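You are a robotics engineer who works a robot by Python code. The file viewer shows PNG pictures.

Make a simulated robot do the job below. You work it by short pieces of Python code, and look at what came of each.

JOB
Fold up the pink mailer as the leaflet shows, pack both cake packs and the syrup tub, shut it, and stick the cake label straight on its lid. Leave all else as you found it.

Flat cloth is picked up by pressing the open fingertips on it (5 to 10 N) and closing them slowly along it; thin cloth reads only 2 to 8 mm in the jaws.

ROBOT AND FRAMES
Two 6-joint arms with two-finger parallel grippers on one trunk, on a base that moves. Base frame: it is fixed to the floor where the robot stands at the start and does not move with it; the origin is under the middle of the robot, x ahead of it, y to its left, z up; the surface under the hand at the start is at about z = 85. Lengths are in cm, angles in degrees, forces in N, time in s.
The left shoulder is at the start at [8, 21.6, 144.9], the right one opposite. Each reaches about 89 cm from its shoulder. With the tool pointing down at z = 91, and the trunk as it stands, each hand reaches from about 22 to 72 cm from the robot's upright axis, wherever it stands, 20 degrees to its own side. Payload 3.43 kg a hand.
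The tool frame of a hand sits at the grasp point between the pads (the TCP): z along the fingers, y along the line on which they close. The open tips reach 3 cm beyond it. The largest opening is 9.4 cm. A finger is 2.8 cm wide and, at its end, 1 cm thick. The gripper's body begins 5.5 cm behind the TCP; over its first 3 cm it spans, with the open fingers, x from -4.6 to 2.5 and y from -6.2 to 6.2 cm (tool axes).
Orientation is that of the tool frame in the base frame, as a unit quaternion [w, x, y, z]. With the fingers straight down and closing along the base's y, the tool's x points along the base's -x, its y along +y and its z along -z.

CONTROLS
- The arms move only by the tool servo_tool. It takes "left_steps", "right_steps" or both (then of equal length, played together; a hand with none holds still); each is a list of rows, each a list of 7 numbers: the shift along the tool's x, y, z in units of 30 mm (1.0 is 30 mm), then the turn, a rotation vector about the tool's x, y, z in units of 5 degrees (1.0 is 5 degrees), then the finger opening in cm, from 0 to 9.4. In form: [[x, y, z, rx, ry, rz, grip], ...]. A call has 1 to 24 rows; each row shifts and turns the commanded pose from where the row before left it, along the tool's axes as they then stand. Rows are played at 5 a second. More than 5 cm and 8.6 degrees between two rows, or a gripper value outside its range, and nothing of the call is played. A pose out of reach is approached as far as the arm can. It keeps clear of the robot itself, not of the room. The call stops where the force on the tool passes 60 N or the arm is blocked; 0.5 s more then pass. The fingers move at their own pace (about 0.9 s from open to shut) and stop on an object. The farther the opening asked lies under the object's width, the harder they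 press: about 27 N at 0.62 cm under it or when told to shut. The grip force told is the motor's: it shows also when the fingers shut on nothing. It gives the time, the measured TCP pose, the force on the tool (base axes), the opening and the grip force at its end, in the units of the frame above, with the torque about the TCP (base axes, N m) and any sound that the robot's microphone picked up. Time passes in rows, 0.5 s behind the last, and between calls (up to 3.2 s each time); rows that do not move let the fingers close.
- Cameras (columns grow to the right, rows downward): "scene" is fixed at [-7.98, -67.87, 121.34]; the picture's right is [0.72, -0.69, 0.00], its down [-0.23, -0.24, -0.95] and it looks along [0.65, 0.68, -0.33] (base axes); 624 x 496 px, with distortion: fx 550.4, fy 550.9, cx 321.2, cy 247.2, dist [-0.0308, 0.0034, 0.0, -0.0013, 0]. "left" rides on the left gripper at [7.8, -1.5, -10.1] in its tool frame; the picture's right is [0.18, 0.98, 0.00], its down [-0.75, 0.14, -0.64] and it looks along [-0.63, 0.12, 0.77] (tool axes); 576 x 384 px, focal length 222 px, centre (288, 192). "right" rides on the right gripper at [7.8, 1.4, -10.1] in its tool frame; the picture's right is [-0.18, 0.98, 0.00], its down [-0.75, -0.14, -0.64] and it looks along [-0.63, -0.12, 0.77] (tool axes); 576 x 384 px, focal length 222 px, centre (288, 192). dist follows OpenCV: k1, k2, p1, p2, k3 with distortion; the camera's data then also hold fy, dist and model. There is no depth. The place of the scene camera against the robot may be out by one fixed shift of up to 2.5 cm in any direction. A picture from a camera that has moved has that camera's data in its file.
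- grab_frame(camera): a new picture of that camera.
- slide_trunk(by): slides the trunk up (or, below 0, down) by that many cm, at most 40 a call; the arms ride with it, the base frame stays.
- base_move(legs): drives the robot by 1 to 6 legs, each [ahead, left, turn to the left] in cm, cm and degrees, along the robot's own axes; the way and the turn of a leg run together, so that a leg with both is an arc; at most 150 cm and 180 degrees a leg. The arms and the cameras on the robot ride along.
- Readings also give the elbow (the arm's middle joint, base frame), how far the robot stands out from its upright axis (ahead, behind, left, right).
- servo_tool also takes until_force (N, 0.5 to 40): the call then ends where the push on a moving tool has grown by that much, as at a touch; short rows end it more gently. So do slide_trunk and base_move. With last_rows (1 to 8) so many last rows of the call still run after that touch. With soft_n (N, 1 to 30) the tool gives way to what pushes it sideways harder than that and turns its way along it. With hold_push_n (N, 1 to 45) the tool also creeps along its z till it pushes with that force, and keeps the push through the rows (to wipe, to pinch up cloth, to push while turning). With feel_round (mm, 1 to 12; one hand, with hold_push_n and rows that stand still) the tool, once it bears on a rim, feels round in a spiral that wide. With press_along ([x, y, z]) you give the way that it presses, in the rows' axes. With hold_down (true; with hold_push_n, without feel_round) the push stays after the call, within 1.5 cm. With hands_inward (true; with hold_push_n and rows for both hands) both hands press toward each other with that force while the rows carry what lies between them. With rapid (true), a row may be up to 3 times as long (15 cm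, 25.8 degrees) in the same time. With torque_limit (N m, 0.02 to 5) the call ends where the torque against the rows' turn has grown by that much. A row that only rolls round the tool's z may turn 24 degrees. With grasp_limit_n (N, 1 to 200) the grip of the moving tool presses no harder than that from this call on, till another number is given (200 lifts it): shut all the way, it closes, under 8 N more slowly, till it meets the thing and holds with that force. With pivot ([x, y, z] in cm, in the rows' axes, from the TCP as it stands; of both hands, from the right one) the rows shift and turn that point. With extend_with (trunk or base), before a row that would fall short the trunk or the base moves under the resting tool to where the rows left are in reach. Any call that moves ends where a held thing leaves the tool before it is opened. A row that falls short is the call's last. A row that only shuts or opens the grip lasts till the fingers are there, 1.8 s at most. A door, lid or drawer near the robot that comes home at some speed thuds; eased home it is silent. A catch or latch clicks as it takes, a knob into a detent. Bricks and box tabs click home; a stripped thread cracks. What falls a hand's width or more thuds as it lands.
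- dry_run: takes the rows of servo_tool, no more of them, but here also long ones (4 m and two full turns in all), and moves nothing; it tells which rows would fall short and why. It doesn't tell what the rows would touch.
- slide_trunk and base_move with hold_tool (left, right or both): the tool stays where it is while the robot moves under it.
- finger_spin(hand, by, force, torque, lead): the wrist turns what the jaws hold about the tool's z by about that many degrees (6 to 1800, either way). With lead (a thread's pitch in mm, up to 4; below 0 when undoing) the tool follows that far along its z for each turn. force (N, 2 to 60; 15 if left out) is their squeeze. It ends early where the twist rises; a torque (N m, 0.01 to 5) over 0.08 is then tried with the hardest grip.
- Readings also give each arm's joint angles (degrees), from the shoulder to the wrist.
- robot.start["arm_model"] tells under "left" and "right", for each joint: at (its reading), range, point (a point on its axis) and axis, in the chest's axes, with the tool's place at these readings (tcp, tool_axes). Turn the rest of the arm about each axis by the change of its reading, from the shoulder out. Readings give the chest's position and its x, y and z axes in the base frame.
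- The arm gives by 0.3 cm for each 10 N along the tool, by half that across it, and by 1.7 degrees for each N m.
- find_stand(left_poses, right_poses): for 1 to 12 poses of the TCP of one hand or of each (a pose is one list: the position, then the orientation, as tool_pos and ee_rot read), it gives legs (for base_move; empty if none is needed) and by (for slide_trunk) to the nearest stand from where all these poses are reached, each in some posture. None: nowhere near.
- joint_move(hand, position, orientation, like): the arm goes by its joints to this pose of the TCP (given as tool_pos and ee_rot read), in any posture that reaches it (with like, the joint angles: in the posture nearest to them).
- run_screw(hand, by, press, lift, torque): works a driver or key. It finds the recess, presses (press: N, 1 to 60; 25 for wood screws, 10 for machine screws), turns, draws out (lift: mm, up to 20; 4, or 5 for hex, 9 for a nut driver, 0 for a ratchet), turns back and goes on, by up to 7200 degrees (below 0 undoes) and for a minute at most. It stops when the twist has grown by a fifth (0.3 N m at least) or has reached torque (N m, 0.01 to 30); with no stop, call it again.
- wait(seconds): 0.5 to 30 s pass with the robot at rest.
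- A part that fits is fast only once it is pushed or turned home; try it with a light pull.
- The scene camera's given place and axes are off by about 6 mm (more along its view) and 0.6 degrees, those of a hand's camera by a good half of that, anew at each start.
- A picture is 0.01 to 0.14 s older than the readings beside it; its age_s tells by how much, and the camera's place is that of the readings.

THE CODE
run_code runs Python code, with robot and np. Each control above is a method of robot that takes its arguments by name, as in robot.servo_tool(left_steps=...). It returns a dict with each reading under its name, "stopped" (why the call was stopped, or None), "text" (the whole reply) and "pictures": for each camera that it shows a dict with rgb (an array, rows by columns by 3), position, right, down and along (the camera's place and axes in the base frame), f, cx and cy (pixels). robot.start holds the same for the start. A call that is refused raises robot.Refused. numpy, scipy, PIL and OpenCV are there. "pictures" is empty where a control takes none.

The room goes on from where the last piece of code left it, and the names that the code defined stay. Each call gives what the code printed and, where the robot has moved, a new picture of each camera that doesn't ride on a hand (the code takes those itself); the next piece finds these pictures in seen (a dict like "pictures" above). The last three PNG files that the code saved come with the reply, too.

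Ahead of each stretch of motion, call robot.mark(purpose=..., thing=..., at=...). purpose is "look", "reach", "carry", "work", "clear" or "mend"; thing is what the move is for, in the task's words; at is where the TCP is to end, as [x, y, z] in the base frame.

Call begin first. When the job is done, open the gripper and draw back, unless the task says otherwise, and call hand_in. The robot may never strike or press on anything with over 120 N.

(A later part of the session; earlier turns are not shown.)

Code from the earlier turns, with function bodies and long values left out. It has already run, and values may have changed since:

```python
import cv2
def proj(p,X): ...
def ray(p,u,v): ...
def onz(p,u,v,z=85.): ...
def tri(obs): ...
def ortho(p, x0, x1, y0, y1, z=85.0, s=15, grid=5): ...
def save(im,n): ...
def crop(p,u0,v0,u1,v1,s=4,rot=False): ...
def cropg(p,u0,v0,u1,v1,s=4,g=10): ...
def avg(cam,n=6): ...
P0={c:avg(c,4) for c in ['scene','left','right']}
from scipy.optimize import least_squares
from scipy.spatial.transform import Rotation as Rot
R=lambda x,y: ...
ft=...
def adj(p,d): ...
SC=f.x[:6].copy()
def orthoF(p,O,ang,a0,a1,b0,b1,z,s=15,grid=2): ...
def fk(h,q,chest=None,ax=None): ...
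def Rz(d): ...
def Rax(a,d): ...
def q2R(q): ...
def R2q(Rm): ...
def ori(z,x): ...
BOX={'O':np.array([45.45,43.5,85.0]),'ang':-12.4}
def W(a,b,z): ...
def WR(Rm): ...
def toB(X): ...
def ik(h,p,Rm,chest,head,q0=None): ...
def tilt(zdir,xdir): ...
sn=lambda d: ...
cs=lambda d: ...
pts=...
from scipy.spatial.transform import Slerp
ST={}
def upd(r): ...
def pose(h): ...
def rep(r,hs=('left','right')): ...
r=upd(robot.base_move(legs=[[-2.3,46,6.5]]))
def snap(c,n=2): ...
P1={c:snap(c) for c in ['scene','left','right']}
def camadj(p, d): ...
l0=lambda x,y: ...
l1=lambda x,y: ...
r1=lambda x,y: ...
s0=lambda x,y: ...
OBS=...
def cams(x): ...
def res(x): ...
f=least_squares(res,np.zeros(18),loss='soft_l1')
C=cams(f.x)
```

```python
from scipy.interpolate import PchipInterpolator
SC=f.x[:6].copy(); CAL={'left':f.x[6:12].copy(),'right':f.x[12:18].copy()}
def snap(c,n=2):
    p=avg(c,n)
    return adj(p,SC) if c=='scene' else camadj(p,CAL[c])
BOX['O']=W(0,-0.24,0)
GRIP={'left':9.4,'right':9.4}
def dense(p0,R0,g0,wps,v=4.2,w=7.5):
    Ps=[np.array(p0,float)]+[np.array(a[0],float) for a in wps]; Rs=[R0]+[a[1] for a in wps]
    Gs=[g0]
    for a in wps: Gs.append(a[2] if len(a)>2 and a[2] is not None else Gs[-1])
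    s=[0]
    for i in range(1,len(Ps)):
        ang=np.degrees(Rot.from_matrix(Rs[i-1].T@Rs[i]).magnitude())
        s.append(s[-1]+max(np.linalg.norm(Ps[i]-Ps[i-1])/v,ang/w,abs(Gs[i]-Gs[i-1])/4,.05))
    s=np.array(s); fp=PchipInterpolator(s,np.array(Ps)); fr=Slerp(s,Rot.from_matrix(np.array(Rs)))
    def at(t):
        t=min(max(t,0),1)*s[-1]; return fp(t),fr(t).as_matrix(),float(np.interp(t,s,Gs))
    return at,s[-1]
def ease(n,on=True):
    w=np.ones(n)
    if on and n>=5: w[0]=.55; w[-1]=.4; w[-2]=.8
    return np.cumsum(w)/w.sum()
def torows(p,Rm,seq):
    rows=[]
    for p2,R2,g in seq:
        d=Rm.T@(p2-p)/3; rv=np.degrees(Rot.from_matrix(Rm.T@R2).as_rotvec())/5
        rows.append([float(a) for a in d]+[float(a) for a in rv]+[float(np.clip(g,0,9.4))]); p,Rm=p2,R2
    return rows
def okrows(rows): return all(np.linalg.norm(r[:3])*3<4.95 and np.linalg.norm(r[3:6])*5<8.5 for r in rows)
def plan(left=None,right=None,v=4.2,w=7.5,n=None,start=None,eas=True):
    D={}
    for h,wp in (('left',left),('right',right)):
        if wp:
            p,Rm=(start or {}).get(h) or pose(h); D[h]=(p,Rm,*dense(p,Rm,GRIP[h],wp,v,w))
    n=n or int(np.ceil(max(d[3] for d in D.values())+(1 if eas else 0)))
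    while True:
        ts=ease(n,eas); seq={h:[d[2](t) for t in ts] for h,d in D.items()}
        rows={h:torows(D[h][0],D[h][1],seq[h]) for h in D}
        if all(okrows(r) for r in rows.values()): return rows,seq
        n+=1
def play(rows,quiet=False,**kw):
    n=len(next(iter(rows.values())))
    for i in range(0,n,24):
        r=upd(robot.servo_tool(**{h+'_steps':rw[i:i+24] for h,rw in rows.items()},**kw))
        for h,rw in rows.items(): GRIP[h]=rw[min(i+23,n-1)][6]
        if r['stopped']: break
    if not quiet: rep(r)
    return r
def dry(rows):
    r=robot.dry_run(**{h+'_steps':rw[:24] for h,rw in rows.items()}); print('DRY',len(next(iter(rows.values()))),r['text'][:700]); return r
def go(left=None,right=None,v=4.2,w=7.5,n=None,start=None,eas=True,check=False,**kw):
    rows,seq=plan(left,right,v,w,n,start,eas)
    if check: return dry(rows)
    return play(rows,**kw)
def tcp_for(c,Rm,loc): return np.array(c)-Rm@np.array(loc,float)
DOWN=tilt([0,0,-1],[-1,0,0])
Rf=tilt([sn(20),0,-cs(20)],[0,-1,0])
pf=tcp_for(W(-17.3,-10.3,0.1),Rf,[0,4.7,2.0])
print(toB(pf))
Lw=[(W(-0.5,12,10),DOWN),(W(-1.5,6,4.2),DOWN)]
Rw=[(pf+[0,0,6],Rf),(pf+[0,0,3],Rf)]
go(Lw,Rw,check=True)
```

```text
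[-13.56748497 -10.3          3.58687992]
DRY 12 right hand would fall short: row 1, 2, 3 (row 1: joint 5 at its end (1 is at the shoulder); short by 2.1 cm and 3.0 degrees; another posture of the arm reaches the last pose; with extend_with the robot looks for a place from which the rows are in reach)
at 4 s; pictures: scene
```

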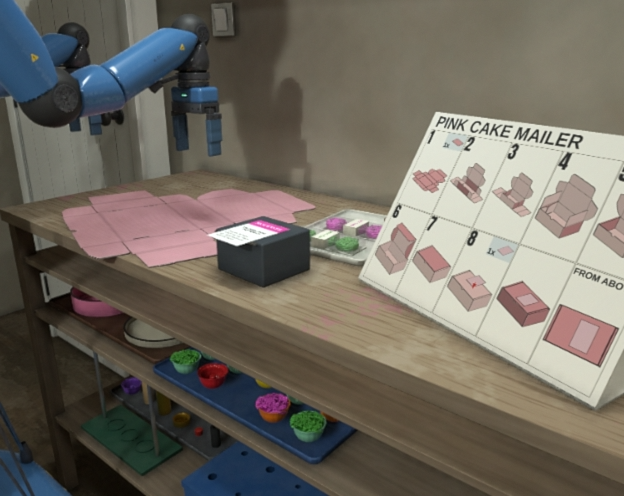

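```python
p,Rm=pose('right'); Rmid=Slerp([0,1],Rot.from_matrix([Rm,Rf]))(0.25).as_matrix()
Rw=[(p+[-2.5,0,-4],Rmid),(pf+[1,0,5.5],Slerp([0,1],Rot.from_matrix([Rm,Rf]))(0.9).as_matrix()),(pf+[0,0,2.5],Rf)]
r=go(Lw,Rw,check=True)
if 'short' not in r['text']:
    robot.mark(purpose='reach',thing='mailer front wall',at=list(pf))
    r=go(Lw,Rw)
    P2={c:snap(c) for c in ['left','right']}
    save(crop(P2['left'],0,0,576,384,2),'a.png'); save(crop(P2['right'],0,0,576,384,2),'b.png')
```

```text
DRY 11 every row is in reach
t 6.3 stopped: None
  left W [45.22 49.2  89.03] B [-1.45  5.76  4.03] z [-0.001  0.008 -1.   ] x [-1.     0.     0.001] F(B) [-0.   0.6  0.5] M [0.0, -0.01, 0.01] w 9.42 g 0.1 q [-30  22   0  69   0 -91  11]
  right W [29.94 35.94 91.05] B [-13.52 -10.47   6.05] z [ 0.343 -0.    -0.939] x [ 0.    -1.     0.001] F(B) [ 0.2 -0.1  0. ] M [0.0, -0.01, -0.04] w 9.42 g 0.1 q [-27 -23   0 120 -14 -83 -44]
  > left joints allow a turn about the tool's z of: [180.0, -160.0]
  > right joints allow a turn about the tool's z of: [210.0, -120.0]
at 6 s; pictures: scene, a.png, b.png
```

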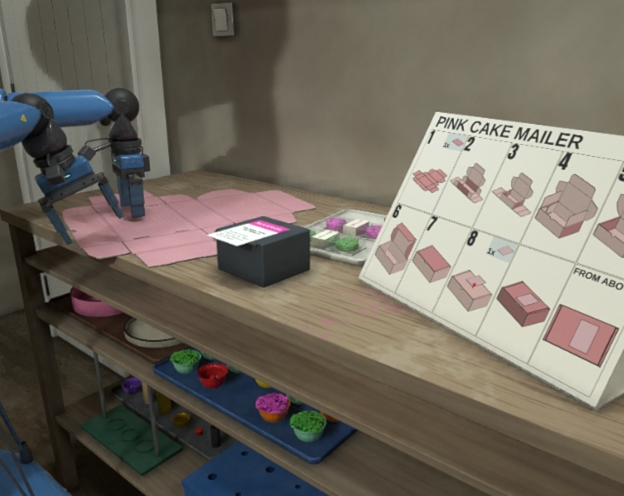

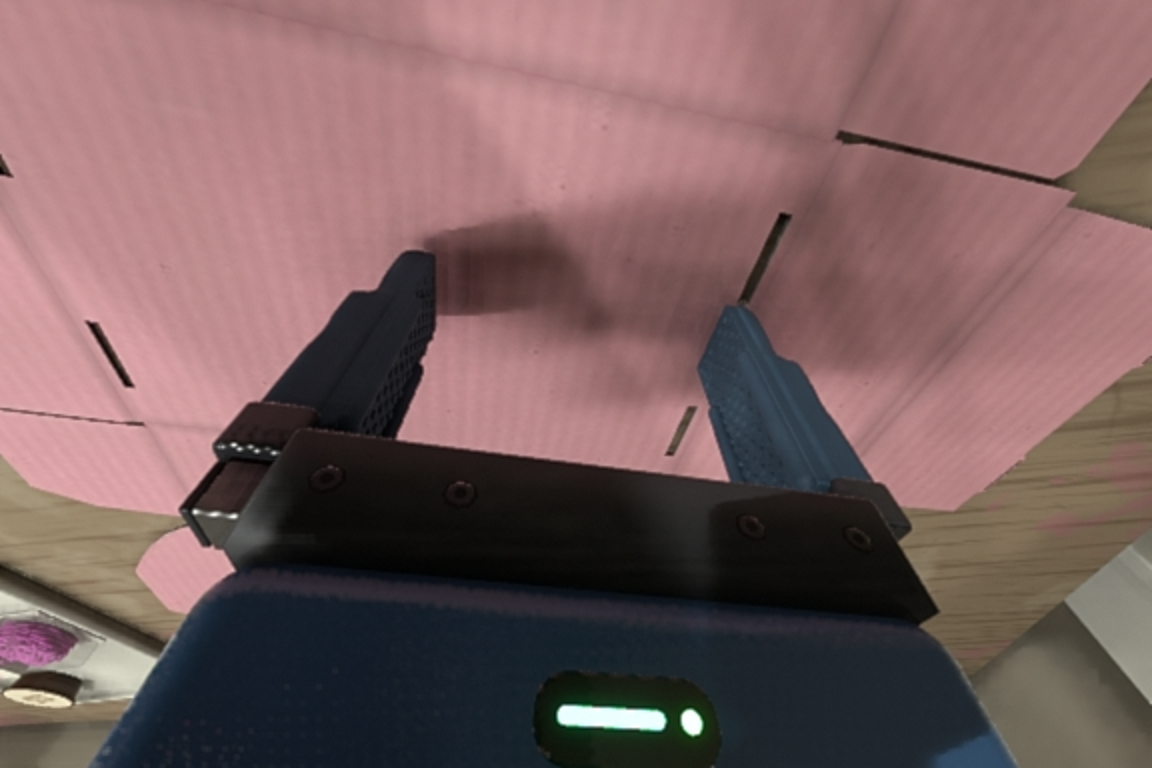

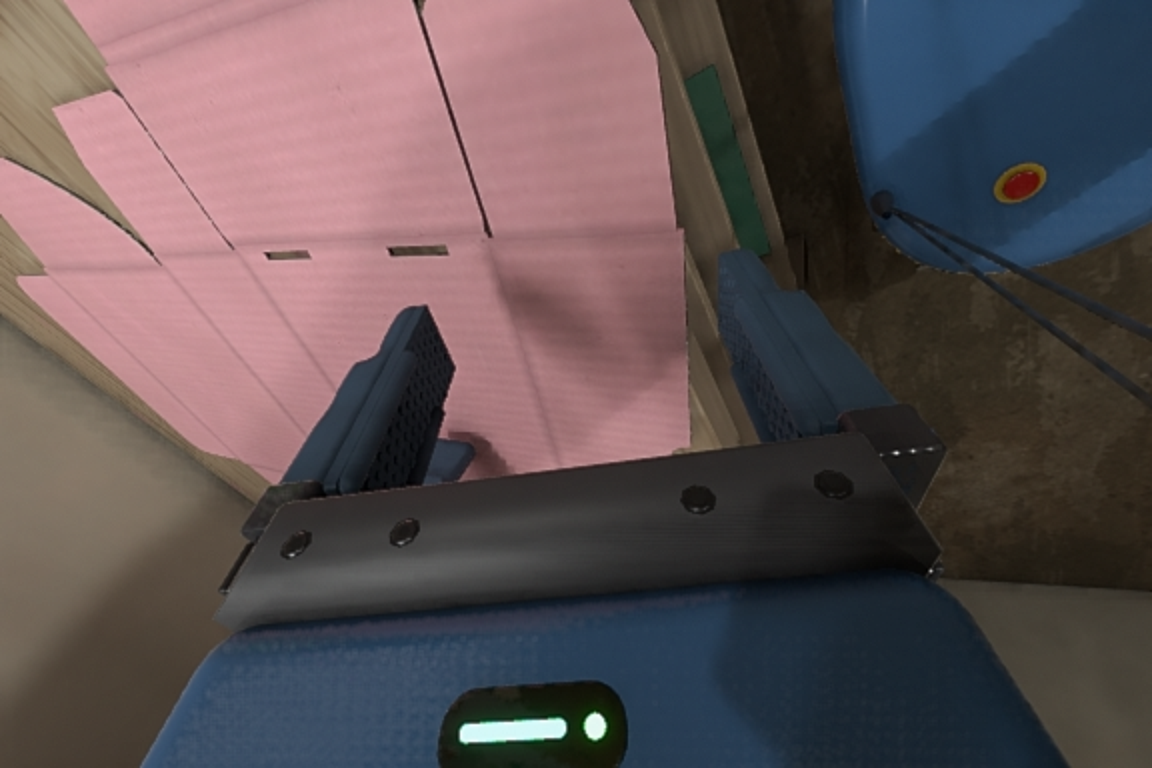

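```python
def T4(Rm=np.eye(3),t=(0,0,0)): M=np.eye(4); M[:3,:3]=Rm; M[:3,3]=t; return M
def hinge(pt,ax,d): Rm=Rax(ax,d); return T4(Rm,np.array(pt,float)-Rm@np.array(pt,float))
ZH=0.12
def model(A):
    g=lambda k:A.get(k,0.)
    pan={}; 
    def add(n,T,pl): pan[n]=(T,np.array([(T@[a,b,ZH,1])[:3] for a,b in pl]))
    I=np.eye(4); add('base',I,[(-7.9,-12.35),(7.9,-12.35),(7.9,12.35),(-7.9,12.35)])
    Tf=hinge((-7.9,0,ZH),(0,1,0),g('f')); add('f',Tf,[(-7.9,-12.06),(-15.8,-12.06),(-15.8,12.06),(-7.9,12.06)])
    Tb=hinge((7.9,0,ZH),(0,-1,0),g('b')); add('b',Tb,[(7.9,-12.06),(15.85,-12.06),(15.85,12.06),(7.9,12.06)])
    Tl=Tb@hinge((15.85,0,ZH),(0,-1,0),g('l')); add('l',Tl,[(15.85,-11.28),(31.3,-11.28),(31.3,11.28),(15.85,11.28)])
    Tt=Tl@hinge((31.3,0,ZH),(0,-1,0),g('t')); add('t',Tt,[(31.3,-10.75),(37.2,-10.75),(38.2,-10.2),(38.6,-9.2),(38.6,9.2),(38.2,10.2),(37.2,10.75),(31.3,10.75)])
    for s,n in((1,'L'),(-1,'R')):
        ear=[(8.3,12.06),(8.3,19.1),(8.65,19.45),(13.95,19.45),(15.25,17.0),(15.6,12.06)]
        add('fe'+n,Tf@hinge((0,s*12.06,ZH),(s,0,0),g('fe'+n)),[(-a,s*b) for a,b in ear])
        add('be'+n,Tb@hinge((0,s*12.06,ZH),(s,0,0),g('be'+n)),[(a,s*b) for a,b in ear])
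        add('lf'+n,Tl@hinge((0,s*11.28,ZH),(s,0,0),g('lf'+n)),[(a,s*b) for a,b in [(16,11.28),(16.5,12.8),(17.6,14.5),(19.6,16.3),(22.6,18.05),(28.2,18.05),(30.6,11.28)]])
        To=hinge((0,s*12.35,ZH),(s,0,0),g('o'+n)); add('o'+n,To,[(a,s*b) for a,b in [(-8.05,12.35),(-8.05,20.2),(8.05,20.2),(8.05,12.35)]])
        Ts=To@hinge((0,s*20.2,ZH),(s,0,0),g('i'+n)/2); Ti=Ts@hinge((0,s*20.85,ZH),(s,0,0),g('i'+n)/2)
        add('i'+n,Ti,[(a,s*b) for a,b in [(-7.65,20.85),(-7.32,28.3),(7.32,28.3),(7.65,20.85)]])
        for k in(1,-1): add(f'slot{n}{k}',I,[(k*2.65,s*11.5),(k*5.9,s*11.5),(k*5.9,s*11.85),(k*2.65,s*11.85)])
    return pan
ANGS={}
def over(p,A=None,s=2,box=None,only=None,extra=None):
    A=ANGS if A is None else A
    u0,v0,u1,v1=box or (0,0,p['rgb'].shape[1],p['rgb'].shape[0])
    im=crop(p,u0,v0,u1,v1,s).copy(); ov=im.copy()
    polys=[np.array([W(*x) for x in pl]) for n,(T,pl) in model(A).items() if not only or n in only]+(extra or [])
    for X in polys:
        for i in range(len(X)):
            uv=proj(p,np.linspace(X[i],X[(i+1)%len(X)],12)); uv=(uv-(u0,v0))*s
            for a,b in zip(uv[:-1],uv[1:]):
                if abs(a).max()<5000 and abs(b).max()<5000: cv2.line(ov,tuple((a*16).astype(int)),tuple((b*16).astype(int)),(0,255,0),1,cv2.LINE_AA,4)
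    return cv2.addWeighted(im,.4,ov,.6,0)
save(over(P2['left']),'a.png'); save(over(P2['right']),'b.png')
robot.mark(purpose='work',thing='hold the mailer base down',at=list(W(-1.5,6,3.2)))
r=upd(robot.servo_tool(left_steps=[[0,0,0.2,0,0,0,9.4]]+[[0,0,0,0,0,0,9.4]]*4,hold_push_n=14,hold_down=True)); rep(r)
```

```text
t 7.5 stopped: None
  left W [45.2  49.24 88.38] B [-1.48  5.79  3.38] z [ 0.002  0.    -1.   ] x [-1.    -0.002 -0.002] F(B) [-0.2  0.8 13.5] M [-0.04, 0.14, -0.03] w 9.39 g 0.0 q [-30  23   0  67   0 -89  10]
  right W [29.92 36.   90.91] B [-13.56 -10.42   5.91] z [ 0.346  0.002 -0.938] x [-0.002 -1.    -0.003] F(B) [-0.9  0.2 -0.5] M [0.01, 0.0, 0.05] w 9.42 g 0.0 q [-27 -23   0 120 -14 -83 -44]
  > left joints allow a turn about the tool's z of: [180.0, -160.0]
at 8 s; pictures: scene, a.png, b.png
```

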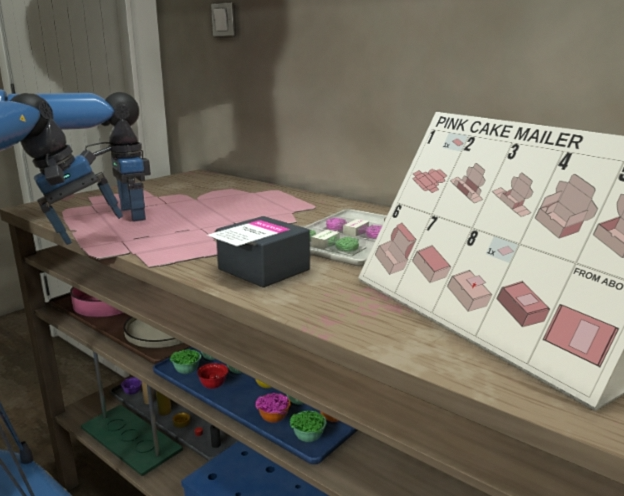

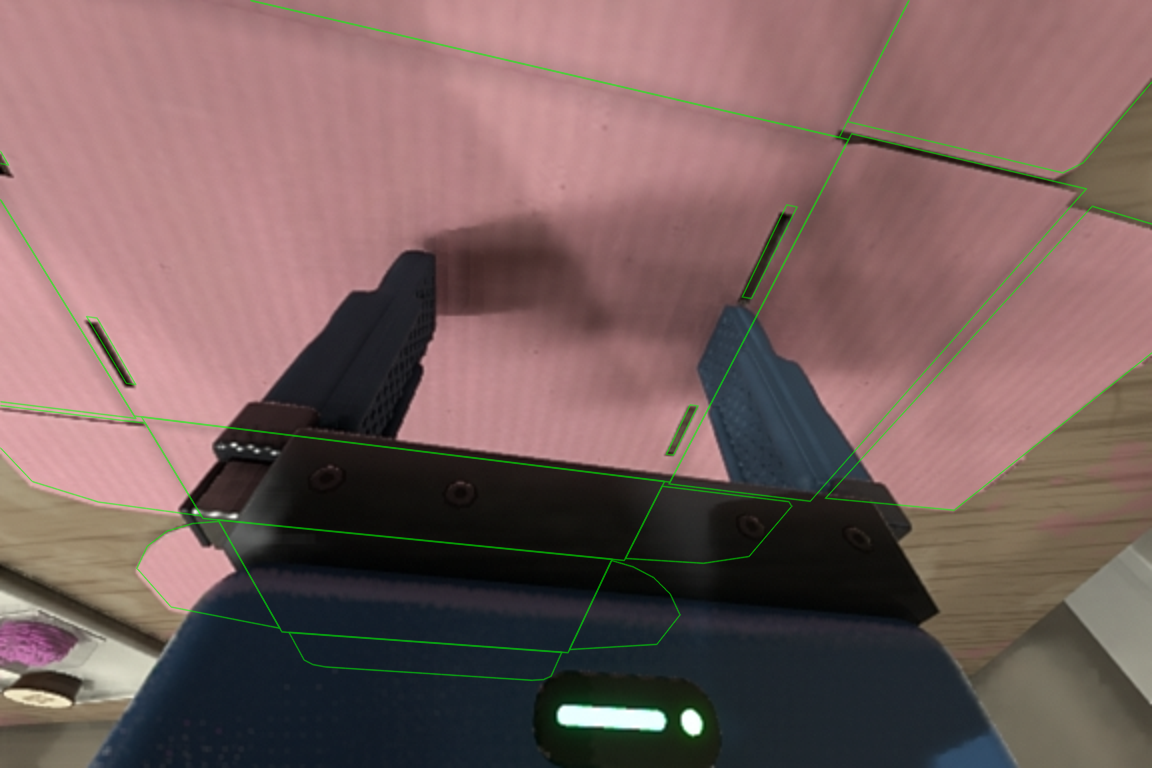

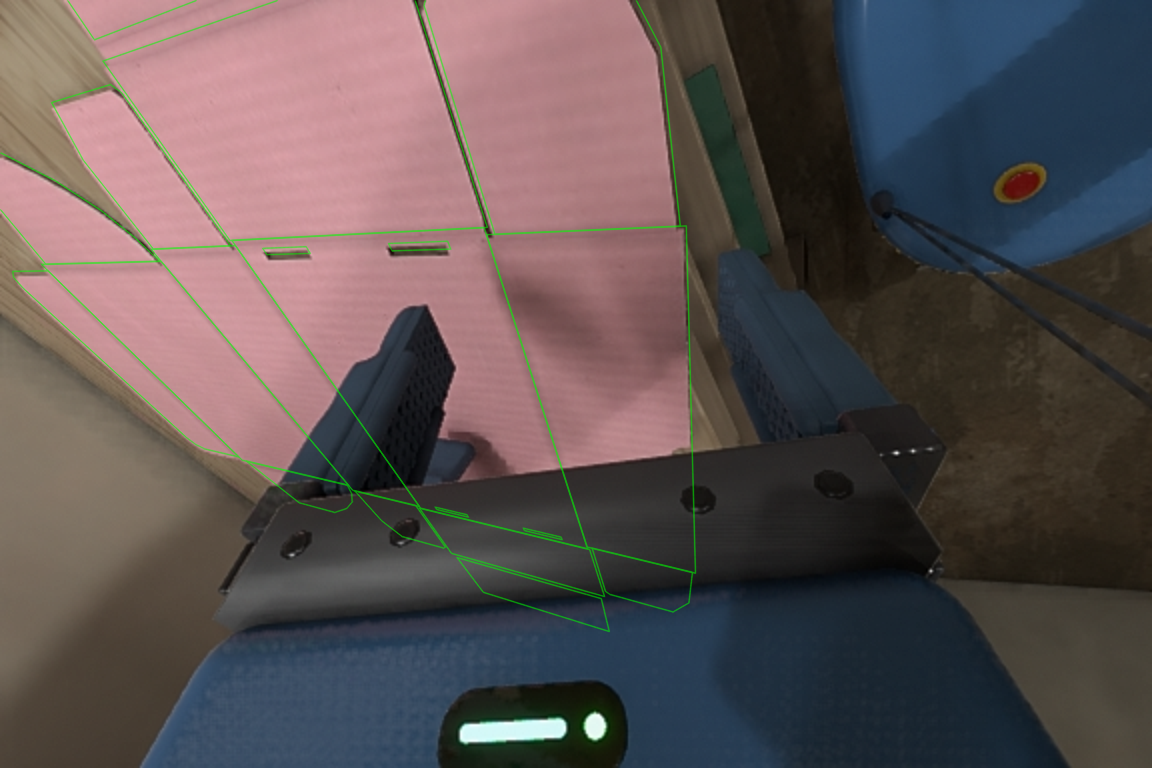

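```python
def cpt(h,loc): p,Rm=pose(h); return toB(p+Rm@np.array(loc,float))
CL=[0,4.7,2.0]
robot.mark(purpose='reach',thing='mailer front wall',at=list(tcp_for(W(-15.7,-10.3,0.2),Rf,CL)))
r=go(right=[(tcp_for(W(-16.7,-10.3,0.5),Rf,CL),Rf),(tcp_for(W(-16.2,-10.3,0.2),Rf,CL),Rf)],n=3)
print(cpt('right',CL))
r=go(right=[(tcp_for(W(-15.2,-10.3,0.2),Rf,CL),Rf)],n=6,eas=False,until_force=2)
print(cpt('right',CL))
save(over(snap('right')),'a.png')
```

```text
t 9.1 stopped: None
  left W [45.2  49.24 88.38] B [-1.48  5.79  3.38] z [ 0.002  0.    -1.   ] x [-1.    -0.002 -0.002] F(B) [-2.5  0.3 13.6] M [-0.06, 0.12, -0.05] w 9.39 g 0.0 q [-30  22   0  67   0 -89  10]
  right W [31.03 35.82 88.87] B [-12.43 -10.36   3.87] z [ 0.341 -0.004 -0.94 ] x [-0.    -1.     0.004] F(B) [ 0.3  0.2 -0.3] M [-0.01, 0.0, -0.04] w 9.42 g 0.0 q [-25 -21   0 115 -14 -80 -45]
  > right joints allow a turn about the tool's z of: [210.0, -120.0]
[-16.17062918 -10.36962551   0.38707149]
t 10.6 stopped: stopped in row 5 (right hand): the force on the tool changed by as much as was asked; the commanded pose now lies on the row's line, as far along as the tool got
  left W [45.22 49.23 88.38] B [-1.46  5.79  3.38] z [ 0.004  0.    -1.   ] x [-1.    -0.004 -0.004] F(B) [-1.5  0.6 13.5] M [-0.07, 0.13, 0.02] w 9.39 g 0.0 q [-30  23   0  67   0 -89  11]
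  right W [31.52 35.83 88.58] B [-11.96 -10.24   3.58] z [ 0.341 -0.004 -0.94 ] x [-0.    -1.     0.004] F(B) [ 0.   0.  -0.4] M [0.03, 0.01, -0.01] w 9.42 g 0.0 q [-24 -20   0 114 -14 -80 -45]
  > right joints allow a turn about the tool's z of: [210.0, -120.0]
  > stopped in row 5 (right hand): the force on the tool changed by as much as was asked; the commanded pose now lies on the row's line, as far along as the tool got
[-15.69420711 -10.25463847   0.09707149]
at 11 s; pictures: scene, a.png
```

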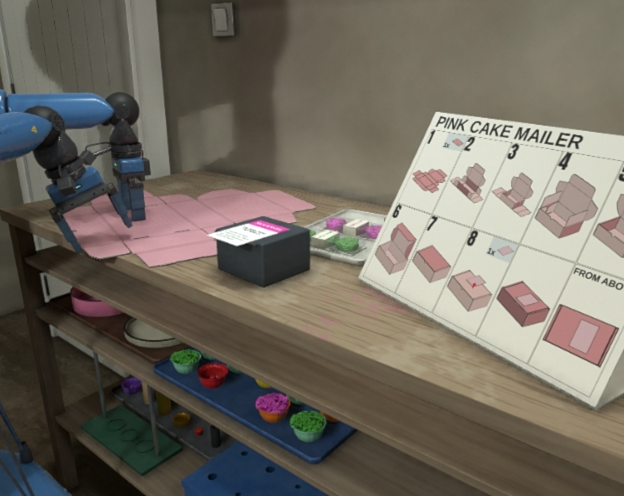

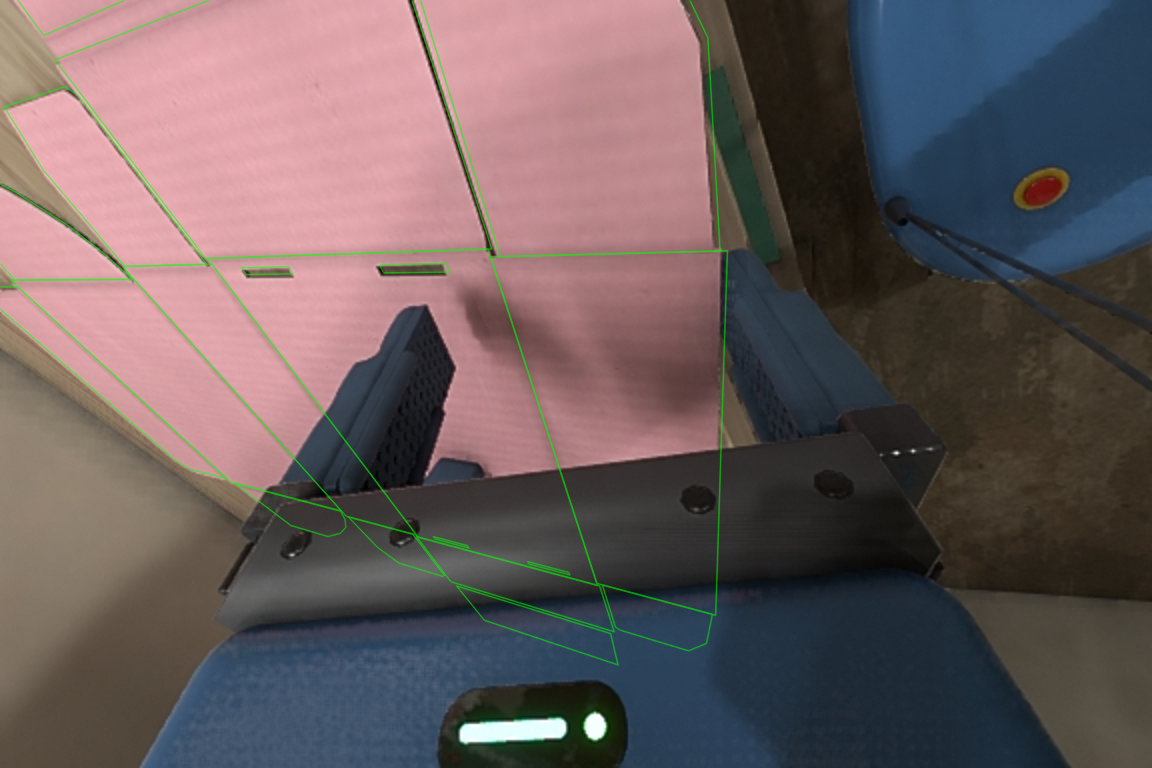

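```python
def seqrows(h,seq,start=None):
    p,Rm=start or pose(h); rows=torows(p,Rm,[(np.array(a[0]),a[1],a[2] if len(a)>2 else GRIP[h]) for a in seq]); assert okrows(rows),'row too long'; return rows
c0=cpt('right',CL); Rr=-7.9-c0[0]
p,Rm=pose('right')
seq=[(tcp_for(W(-7.9-Rr*cs(t),c0[1],c0[2]+Rr*sn(t)),Rm,CL),Rm) for t in [0,0,2,6,12,19,26,33,40,47,53,56]]
robot.mark(purpose='work',thing='fold up the front wall',at=list(seq[-1][0]))
pa=Rm.T@(Rz(BOX['ang'])@[1,0,0])
r=play({'right':seqrows('right',seq)},hold_push_n=3,press_along=[float(a) for a in pa])
print(cpt('right',CL))
ANGS['f']=55
save(over(snap('right')),'a.png'); save(over(snap('scene'),s=5,box=(30,130,330,290)),'b.png')
```

```text
t 13.5 stopped: None
  left W [45.35 49.21 88.29] B [-1.32  5.8   3.29] z [ 0.002 -0.002 -1.   ] x [-1.    -0.01  -0.002] F(B) [-0.6 -1.3 13.2] M [-0.04, 0.11, 0.25] w 9.39 g 0.0 q [-30  23   0  67   0 -89  11]
  right W [33.79 35.22 95.17] B [ -9.61 -10.35  10.17] z [ 0.342  0.001 -0.94 ] x [-0.001 -1.    -0.001] F(B) [ 0.1 -0.4 -0.3] M [0.0, -0.02, -0.01] w 9.42 g 0.0 q [-20 -17   0 123 -13 -91 -52]
  > right joints allow a turn about the tool's z of: [220.0, -120.0]
[-13.34385864 -10.34542139   6.68457328]
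at 13 s; pictures: scene, a.png, b.png
```

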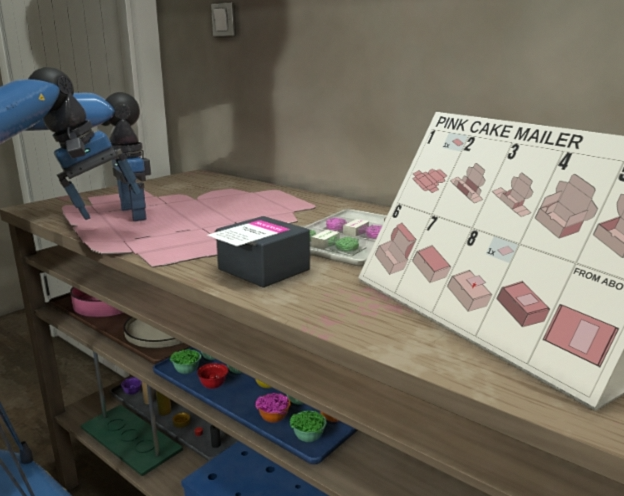

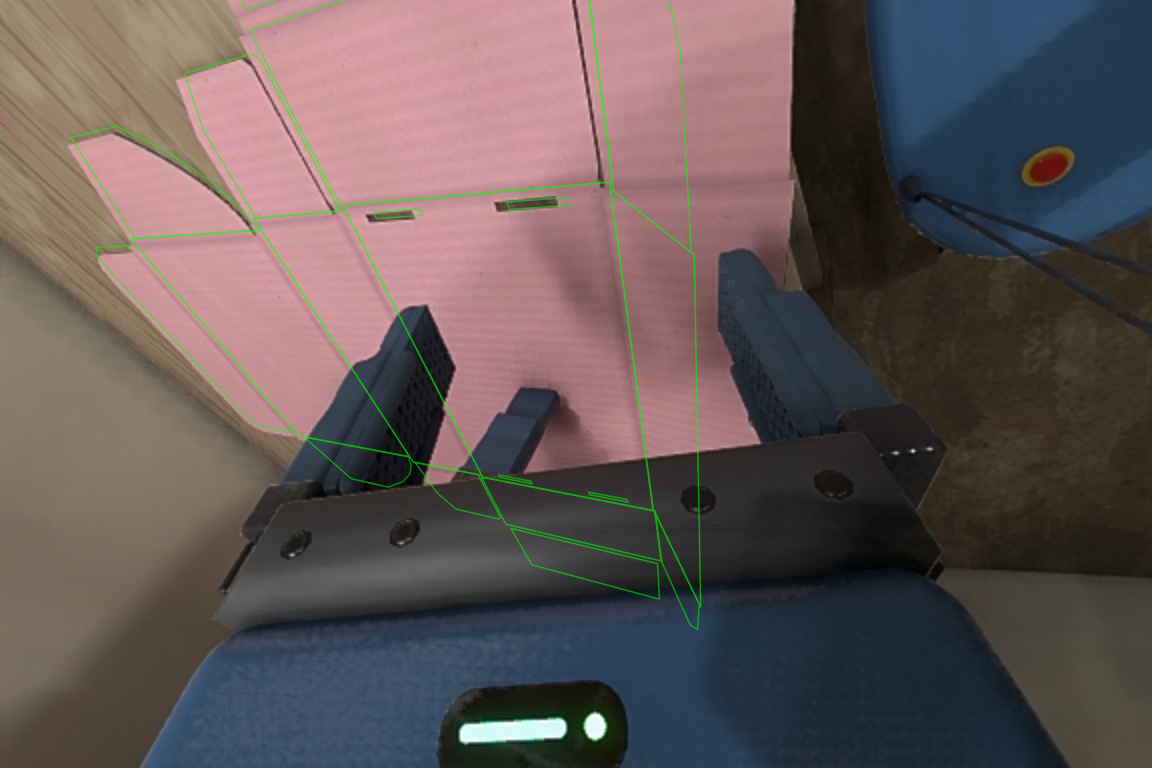

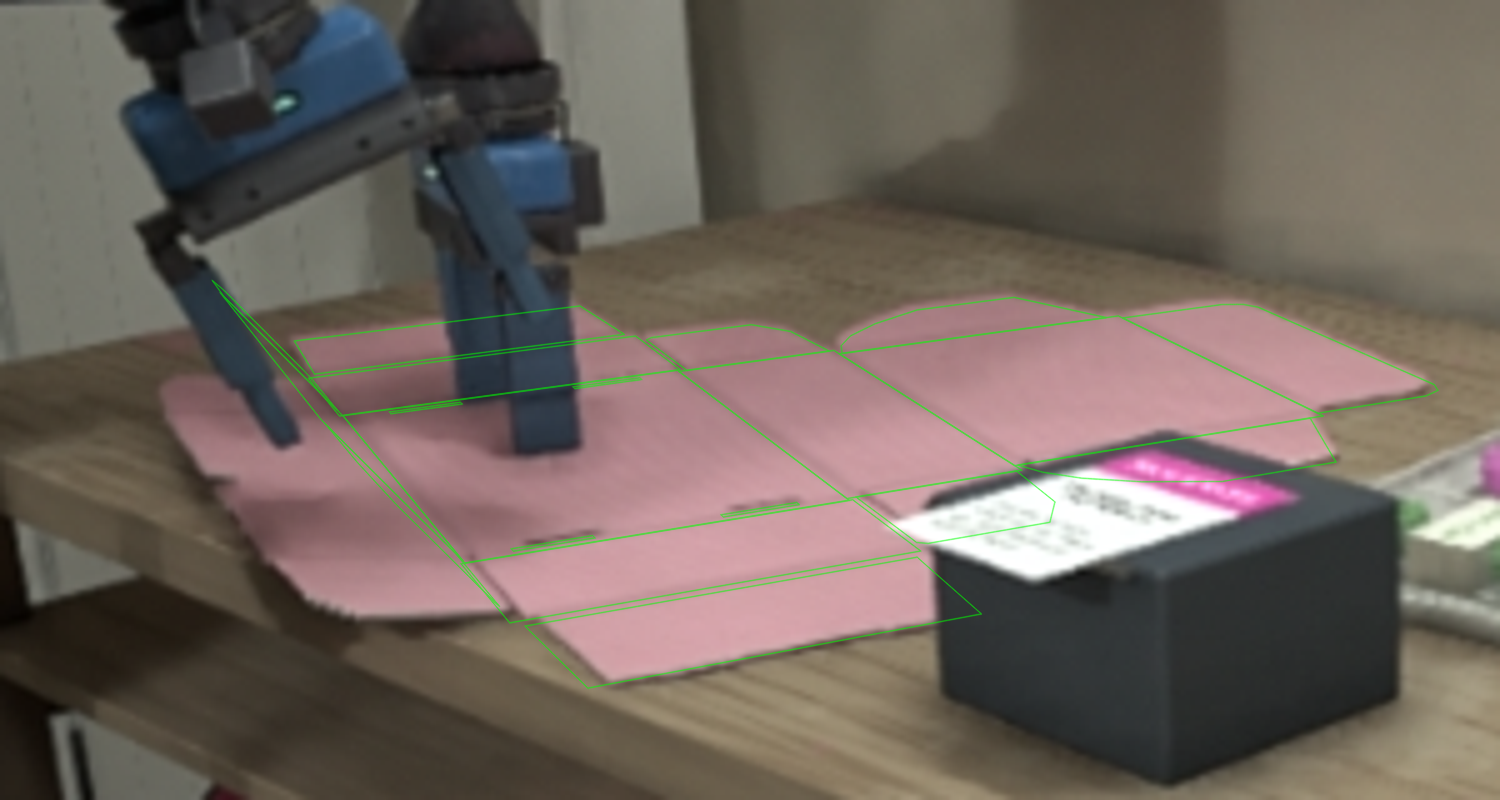

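```python
def mpt(A,panel,a,b,z=ZH): return (model(A)[panel][0]@[a,b,z,1])[:3]
def fit(obs,free=(),pose_free=True,prior=None):
    # obs: (pic,panel,a,b,u,v)
    O0=BOX['O'].copy(); a0=BOX['ang']; A=dict(ANGS)
    def rs(x):
        BOX['O']=O0+[x[0],x[1],0]; BOX['ang']=a0+x[2]
        for k,v in zip(free,x[3:]): A[k]=v
        M=model(A); o=[]
        for p,pn,a,b,u,v in obs: o+=list(proj(p,W(*(M[pn][0]@[a,b,ZH,1])[:3]))[0]-(u,v))
        o+=list(x[:3]*(0.2 if pose_free else 300))
        o+=[(v-ANGS.get(k,0))*0.01 for k,v in zip(free,x[3:])]
        return np.array(o)
    f=least_squares(rs,np.r_[0,0,0,[ANGS.get(k,0) for k in free]],loss='soft_l1',f_scale=1.5); e=rs(f.x); ANGS.update(A)
    print('O',BOX['O'].round(2),'ang',round(BOX['ang'],2),{k:round(A[k],1) for k in free},'res',e[:2*len(obs)].round(1))
pr=snap('right'); ps=snap('scene',4); pl=snap('left'); ANGS['f']=10
fit([(pr,'base',-5.9,-11.68,557/2,201.5/2),(pr,'base',-2.65,-11.68,497/2,207/2),(pr,'base',2.65,-11.68,414/2,214/2),(pr,'base',5.9,-11.68,369/2,218/2),(pr,'base',-8.15,-12.06,603/2,186/2),(pr,'base',8.15,-12.06,335/2,213/2),(pr,'oR',8.05,-20.2,240/2,37/2),(pr,'lfR',28.2,-18.05,69/2,146/2),
 (pr,'f',-15.75,-12.06,794/2,180/2),(ps,'f',-15.75,0,30+213/5,130+482/5)],['f'])
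save(over(pr),'a.png'); save(over(pl),'b.png')
```

```text
O [45.82 43.2  85.  ] ang -11.64 {'f': np.float64(9.0)} res [ 0.4 -0.5  0.2 -0.6 -0.6 -0.3 -0.7 -0.2 -0.2  0.7  0.2  0.3  0.7  0.2
  1.  -0.5 -0.2  0.   0.   0.1]
at 13 s; pictures: a.png, b.png
```

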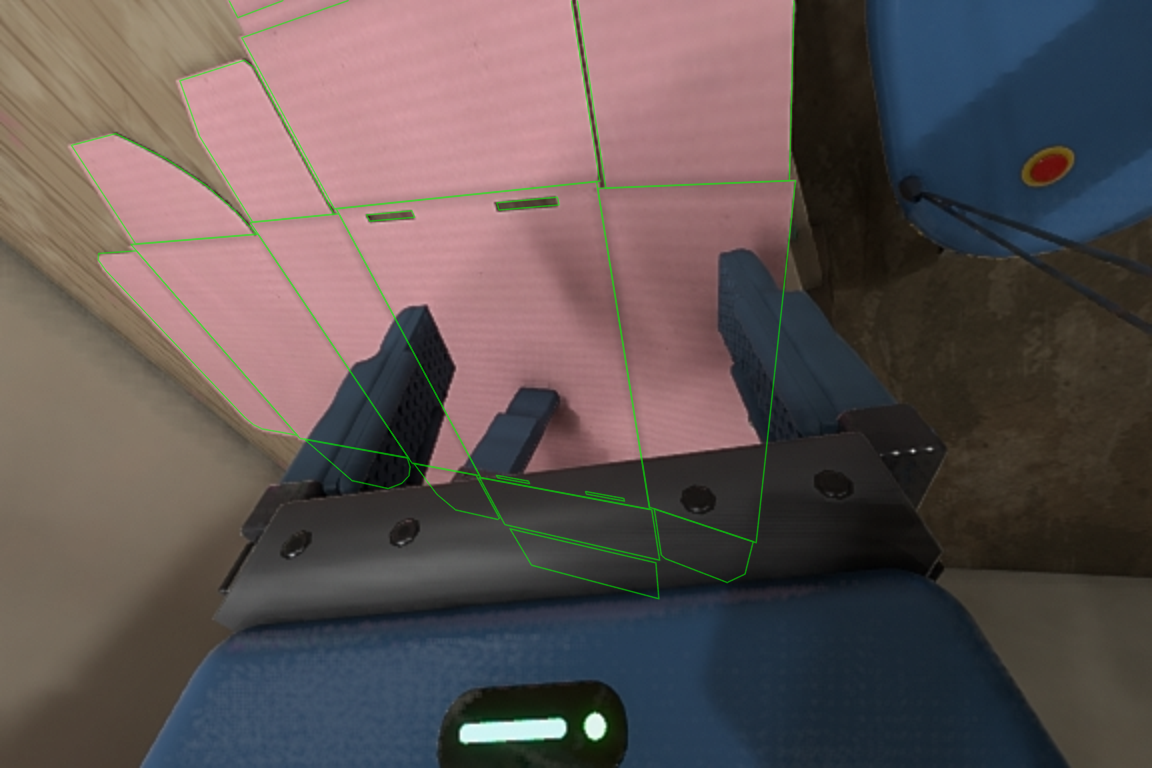

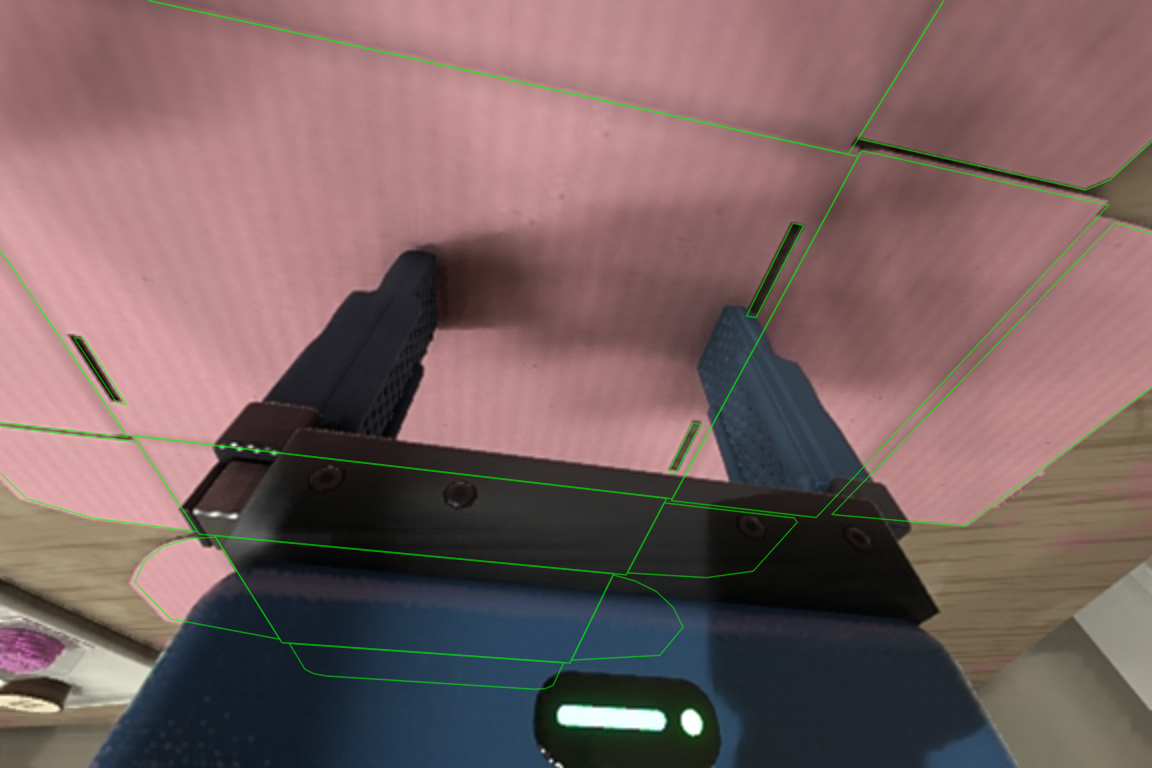

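```python
def Rfw(t): return tilt([sn(t),0,-cs(t)],[0,-1,0])
CL=[0,4.7,1.7]; TIP=[0,4.7,3.0]; bb=-10.0
def fw_edge(th,t,Rr=7.75): return (tcp_for(W(-7.9-Rr*cs(th),bb,0.15+Rr*sn(th)),Rfw(t),CL),Rfw(t))
def fw_tip(th,t=20,rho=6.45): return (tcp_for(W(-7.9-rho*cs(th)-0.12*sn(th),bb,0.15+rho*sn(th)-0.12*cs(th)),Rfw(t),TIP),Rfw(t))
w1=[(tcp_for(W(-17.3,bb,4.2),Rfw(32),CL),Rfw(32)),(tcp_for(W(-17.1,bb,1.4),Rfw(40),CL),Rfw(40)),(tcp_for(W(-16.0,bb,1.2),Rfw(40),CL),Rfw(40))]
w2=[fw_edge(12,40),fw_edge(20,40),fw_edge(30,38),fw_edge(42,33),fw_edge(55,27),fw_edge(68,21),fw_tip(80),fw_tip(92),fw_tip(105),fw_tip(118)]
r=go(right=w1+w2,v=2.5,check=True)
if 'short' not in r['text']:
    robot.mark(purpose='mend',thing='front wall edge',at=list(w1[-1][0]))
    r=go(right=w1,v=2.5)
    robot.mark(purpose='work',thing='fold up the front wall',at=list(w2[-1][0]))
    rows,_=plan(right=w2,v=1.5); rows['right']+=[[0,0,0,0,0,0,9.4]]*3
    r=play(rows); print(cpt('right',TIP))
    ANGS['f']=118
    save(over(snap('right')),'a.png'); save(over(snap('scene'),s=5,box=(30,130,330,290)),'b.png')
```

```text
DRY 11 every row is in reach
t 14.9 stopped: None
  left W [45.35 49.21 88.29] B [-1.67  5.79  3.29] z [ 0.002 -0.002 -1.   ] x [-1.     0.003 -0.002] F(B) [-0.4 -0.5 12.4] M [-0.09, 0.12, 0.22] w 9.39 g 0.0 q [-30  23   0  67   0 -89  11]
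  right W [30.63 36.06 90.54] B [-13.44 -10.06   5.54] z [ 0.642  0.002 -0.766] x [-0.001 -1.    -0.003] F(B) [ 0.1  0.3 -0.2] M [-0.01, -0.02, -0.01] w 9.42 g 0.2 q [-40 -28   0 116 -36 -69 -24]
  > right joints allow a turn about the tool's z of: [190.0, -140.0]
t 17.8 stopped: None
  left W [45.39 49.21 88.29] B [-1.63  5.8   3.29] z [ 0.006  0.001 -1.   ] x [-1.     0.001 -0.006] F(B) [ 0.9 -0.6 14. ] M [-0.04, 0.09, 0.26] w 9.4 g 0.1 q [-30  23   0  66   0 -89  11]
  right W [42.15 33.84 95.35] B [-1.7  -9.91 10.35] z [ 0.334 -0.002 -0.943] x [ 0.003 -1.     0.003] F(B) [-4.2  0.9  0. ] M [0.04, 0.24, 0.01] w 9.42 g 0.1 q [-11  -5   0 113 -10 -91 -62]
  > right joints allow a turn about the tool's z of: [230.0, -110.0]
[-5.13450031 -9.93522058  5.95376223]
at 18 s; pictures: scene, a.png, b.png
```

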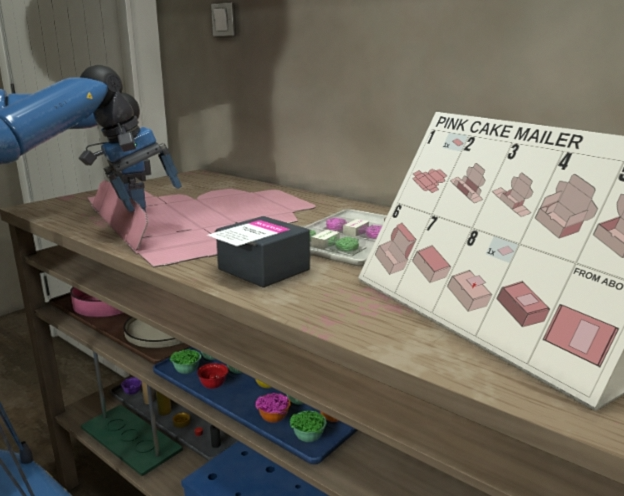

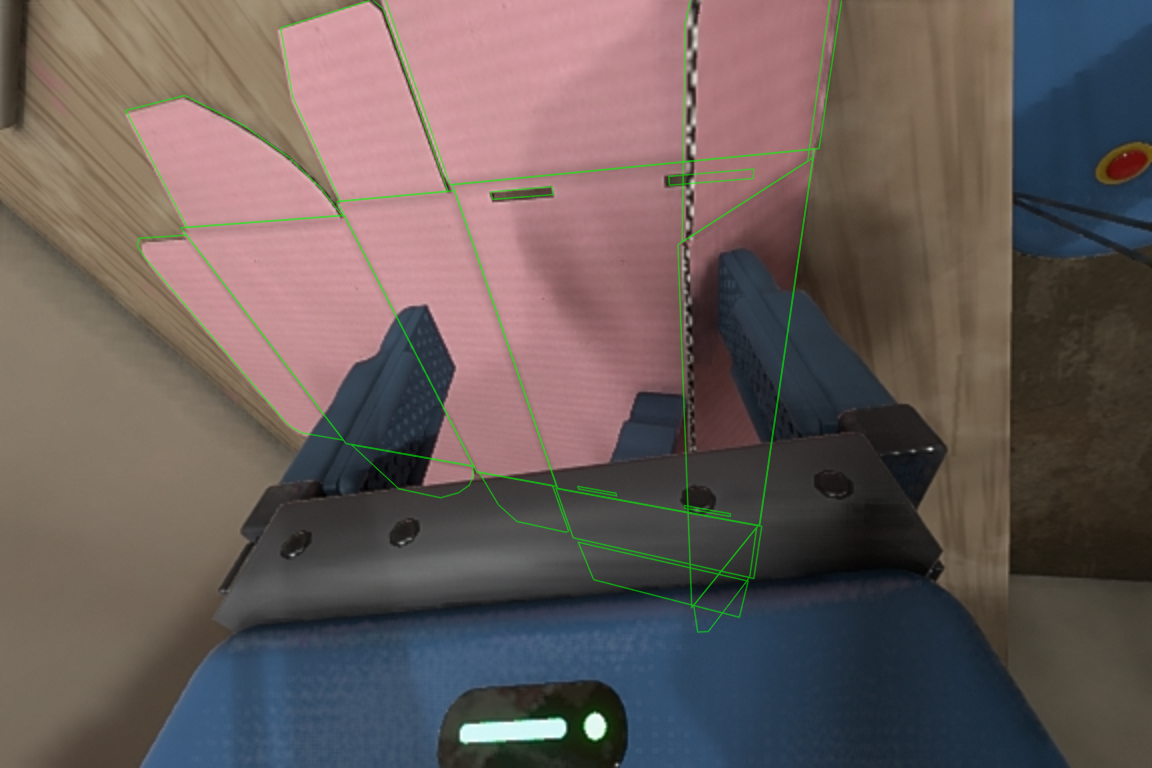

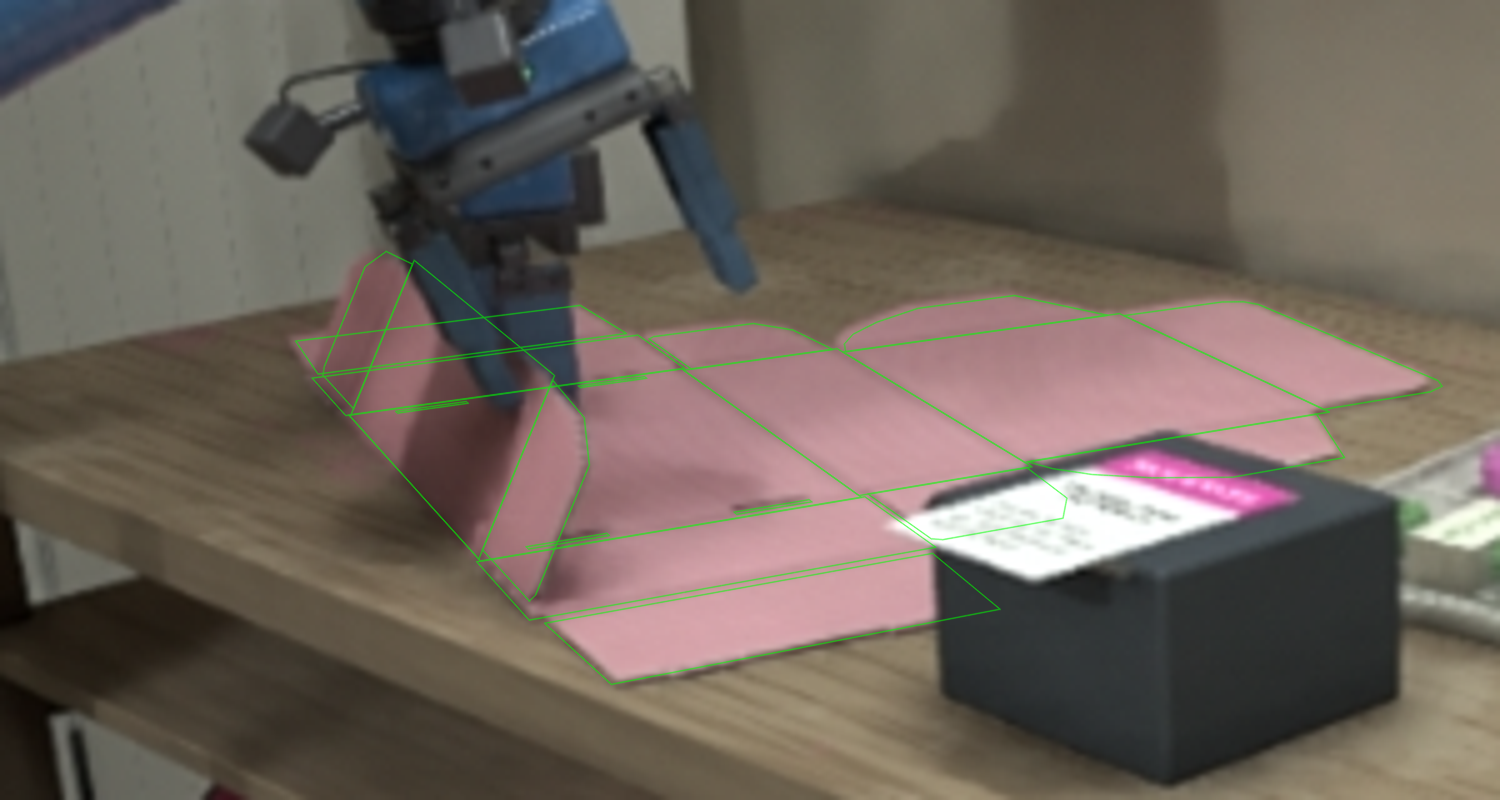

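```python
w=[fw_tip(100),fw_tip(85),fw_tip(70)]
robot.mark(purpose='clear',thing='front wall',at=list(w[-1][0]))
r=go(right=w,v=1.8); print(cpt('right',TIP))
ANGS['f']=85
pr=snap('right'); ps=snap('scene',3)
save(over(pr),'a.png'); save(over(ps,s=5,box=(30,130,330,290)),'b.png')
```

```text
t 19.0 stopped: None
  left W [45.39 49.21 88.29] B [-1.63  5.8   3.29] z [ 0.004  0.    -1.   ] x [-1.     0.001 -0.004] F(B) [ 0.6 -1.  14.5] M [-0.06, 0.13, 0.3] w 9.4 g 0.0 q [-30  23   0  66   0 -89  11]
  right W [37.21 34.73 95.47] B [ -6.72 -10.04  10.47] z [ 0.349  0.003 -0.937] x [ 0.003 -1.    -0.002] F(B) [-0.8  0.8 -0.3] M [-0.04, 0.02, -0.01] w 9.42 g 0.0 q [-16 -13   0 120 -11 -90 -57]
  > right joints allow a turn about the tool's z of: [220.0, -110.0]
[-10.07801709 -10.04227607   6.0166258 ]
at 19 s; pictures: scene, a.png, b.png
```

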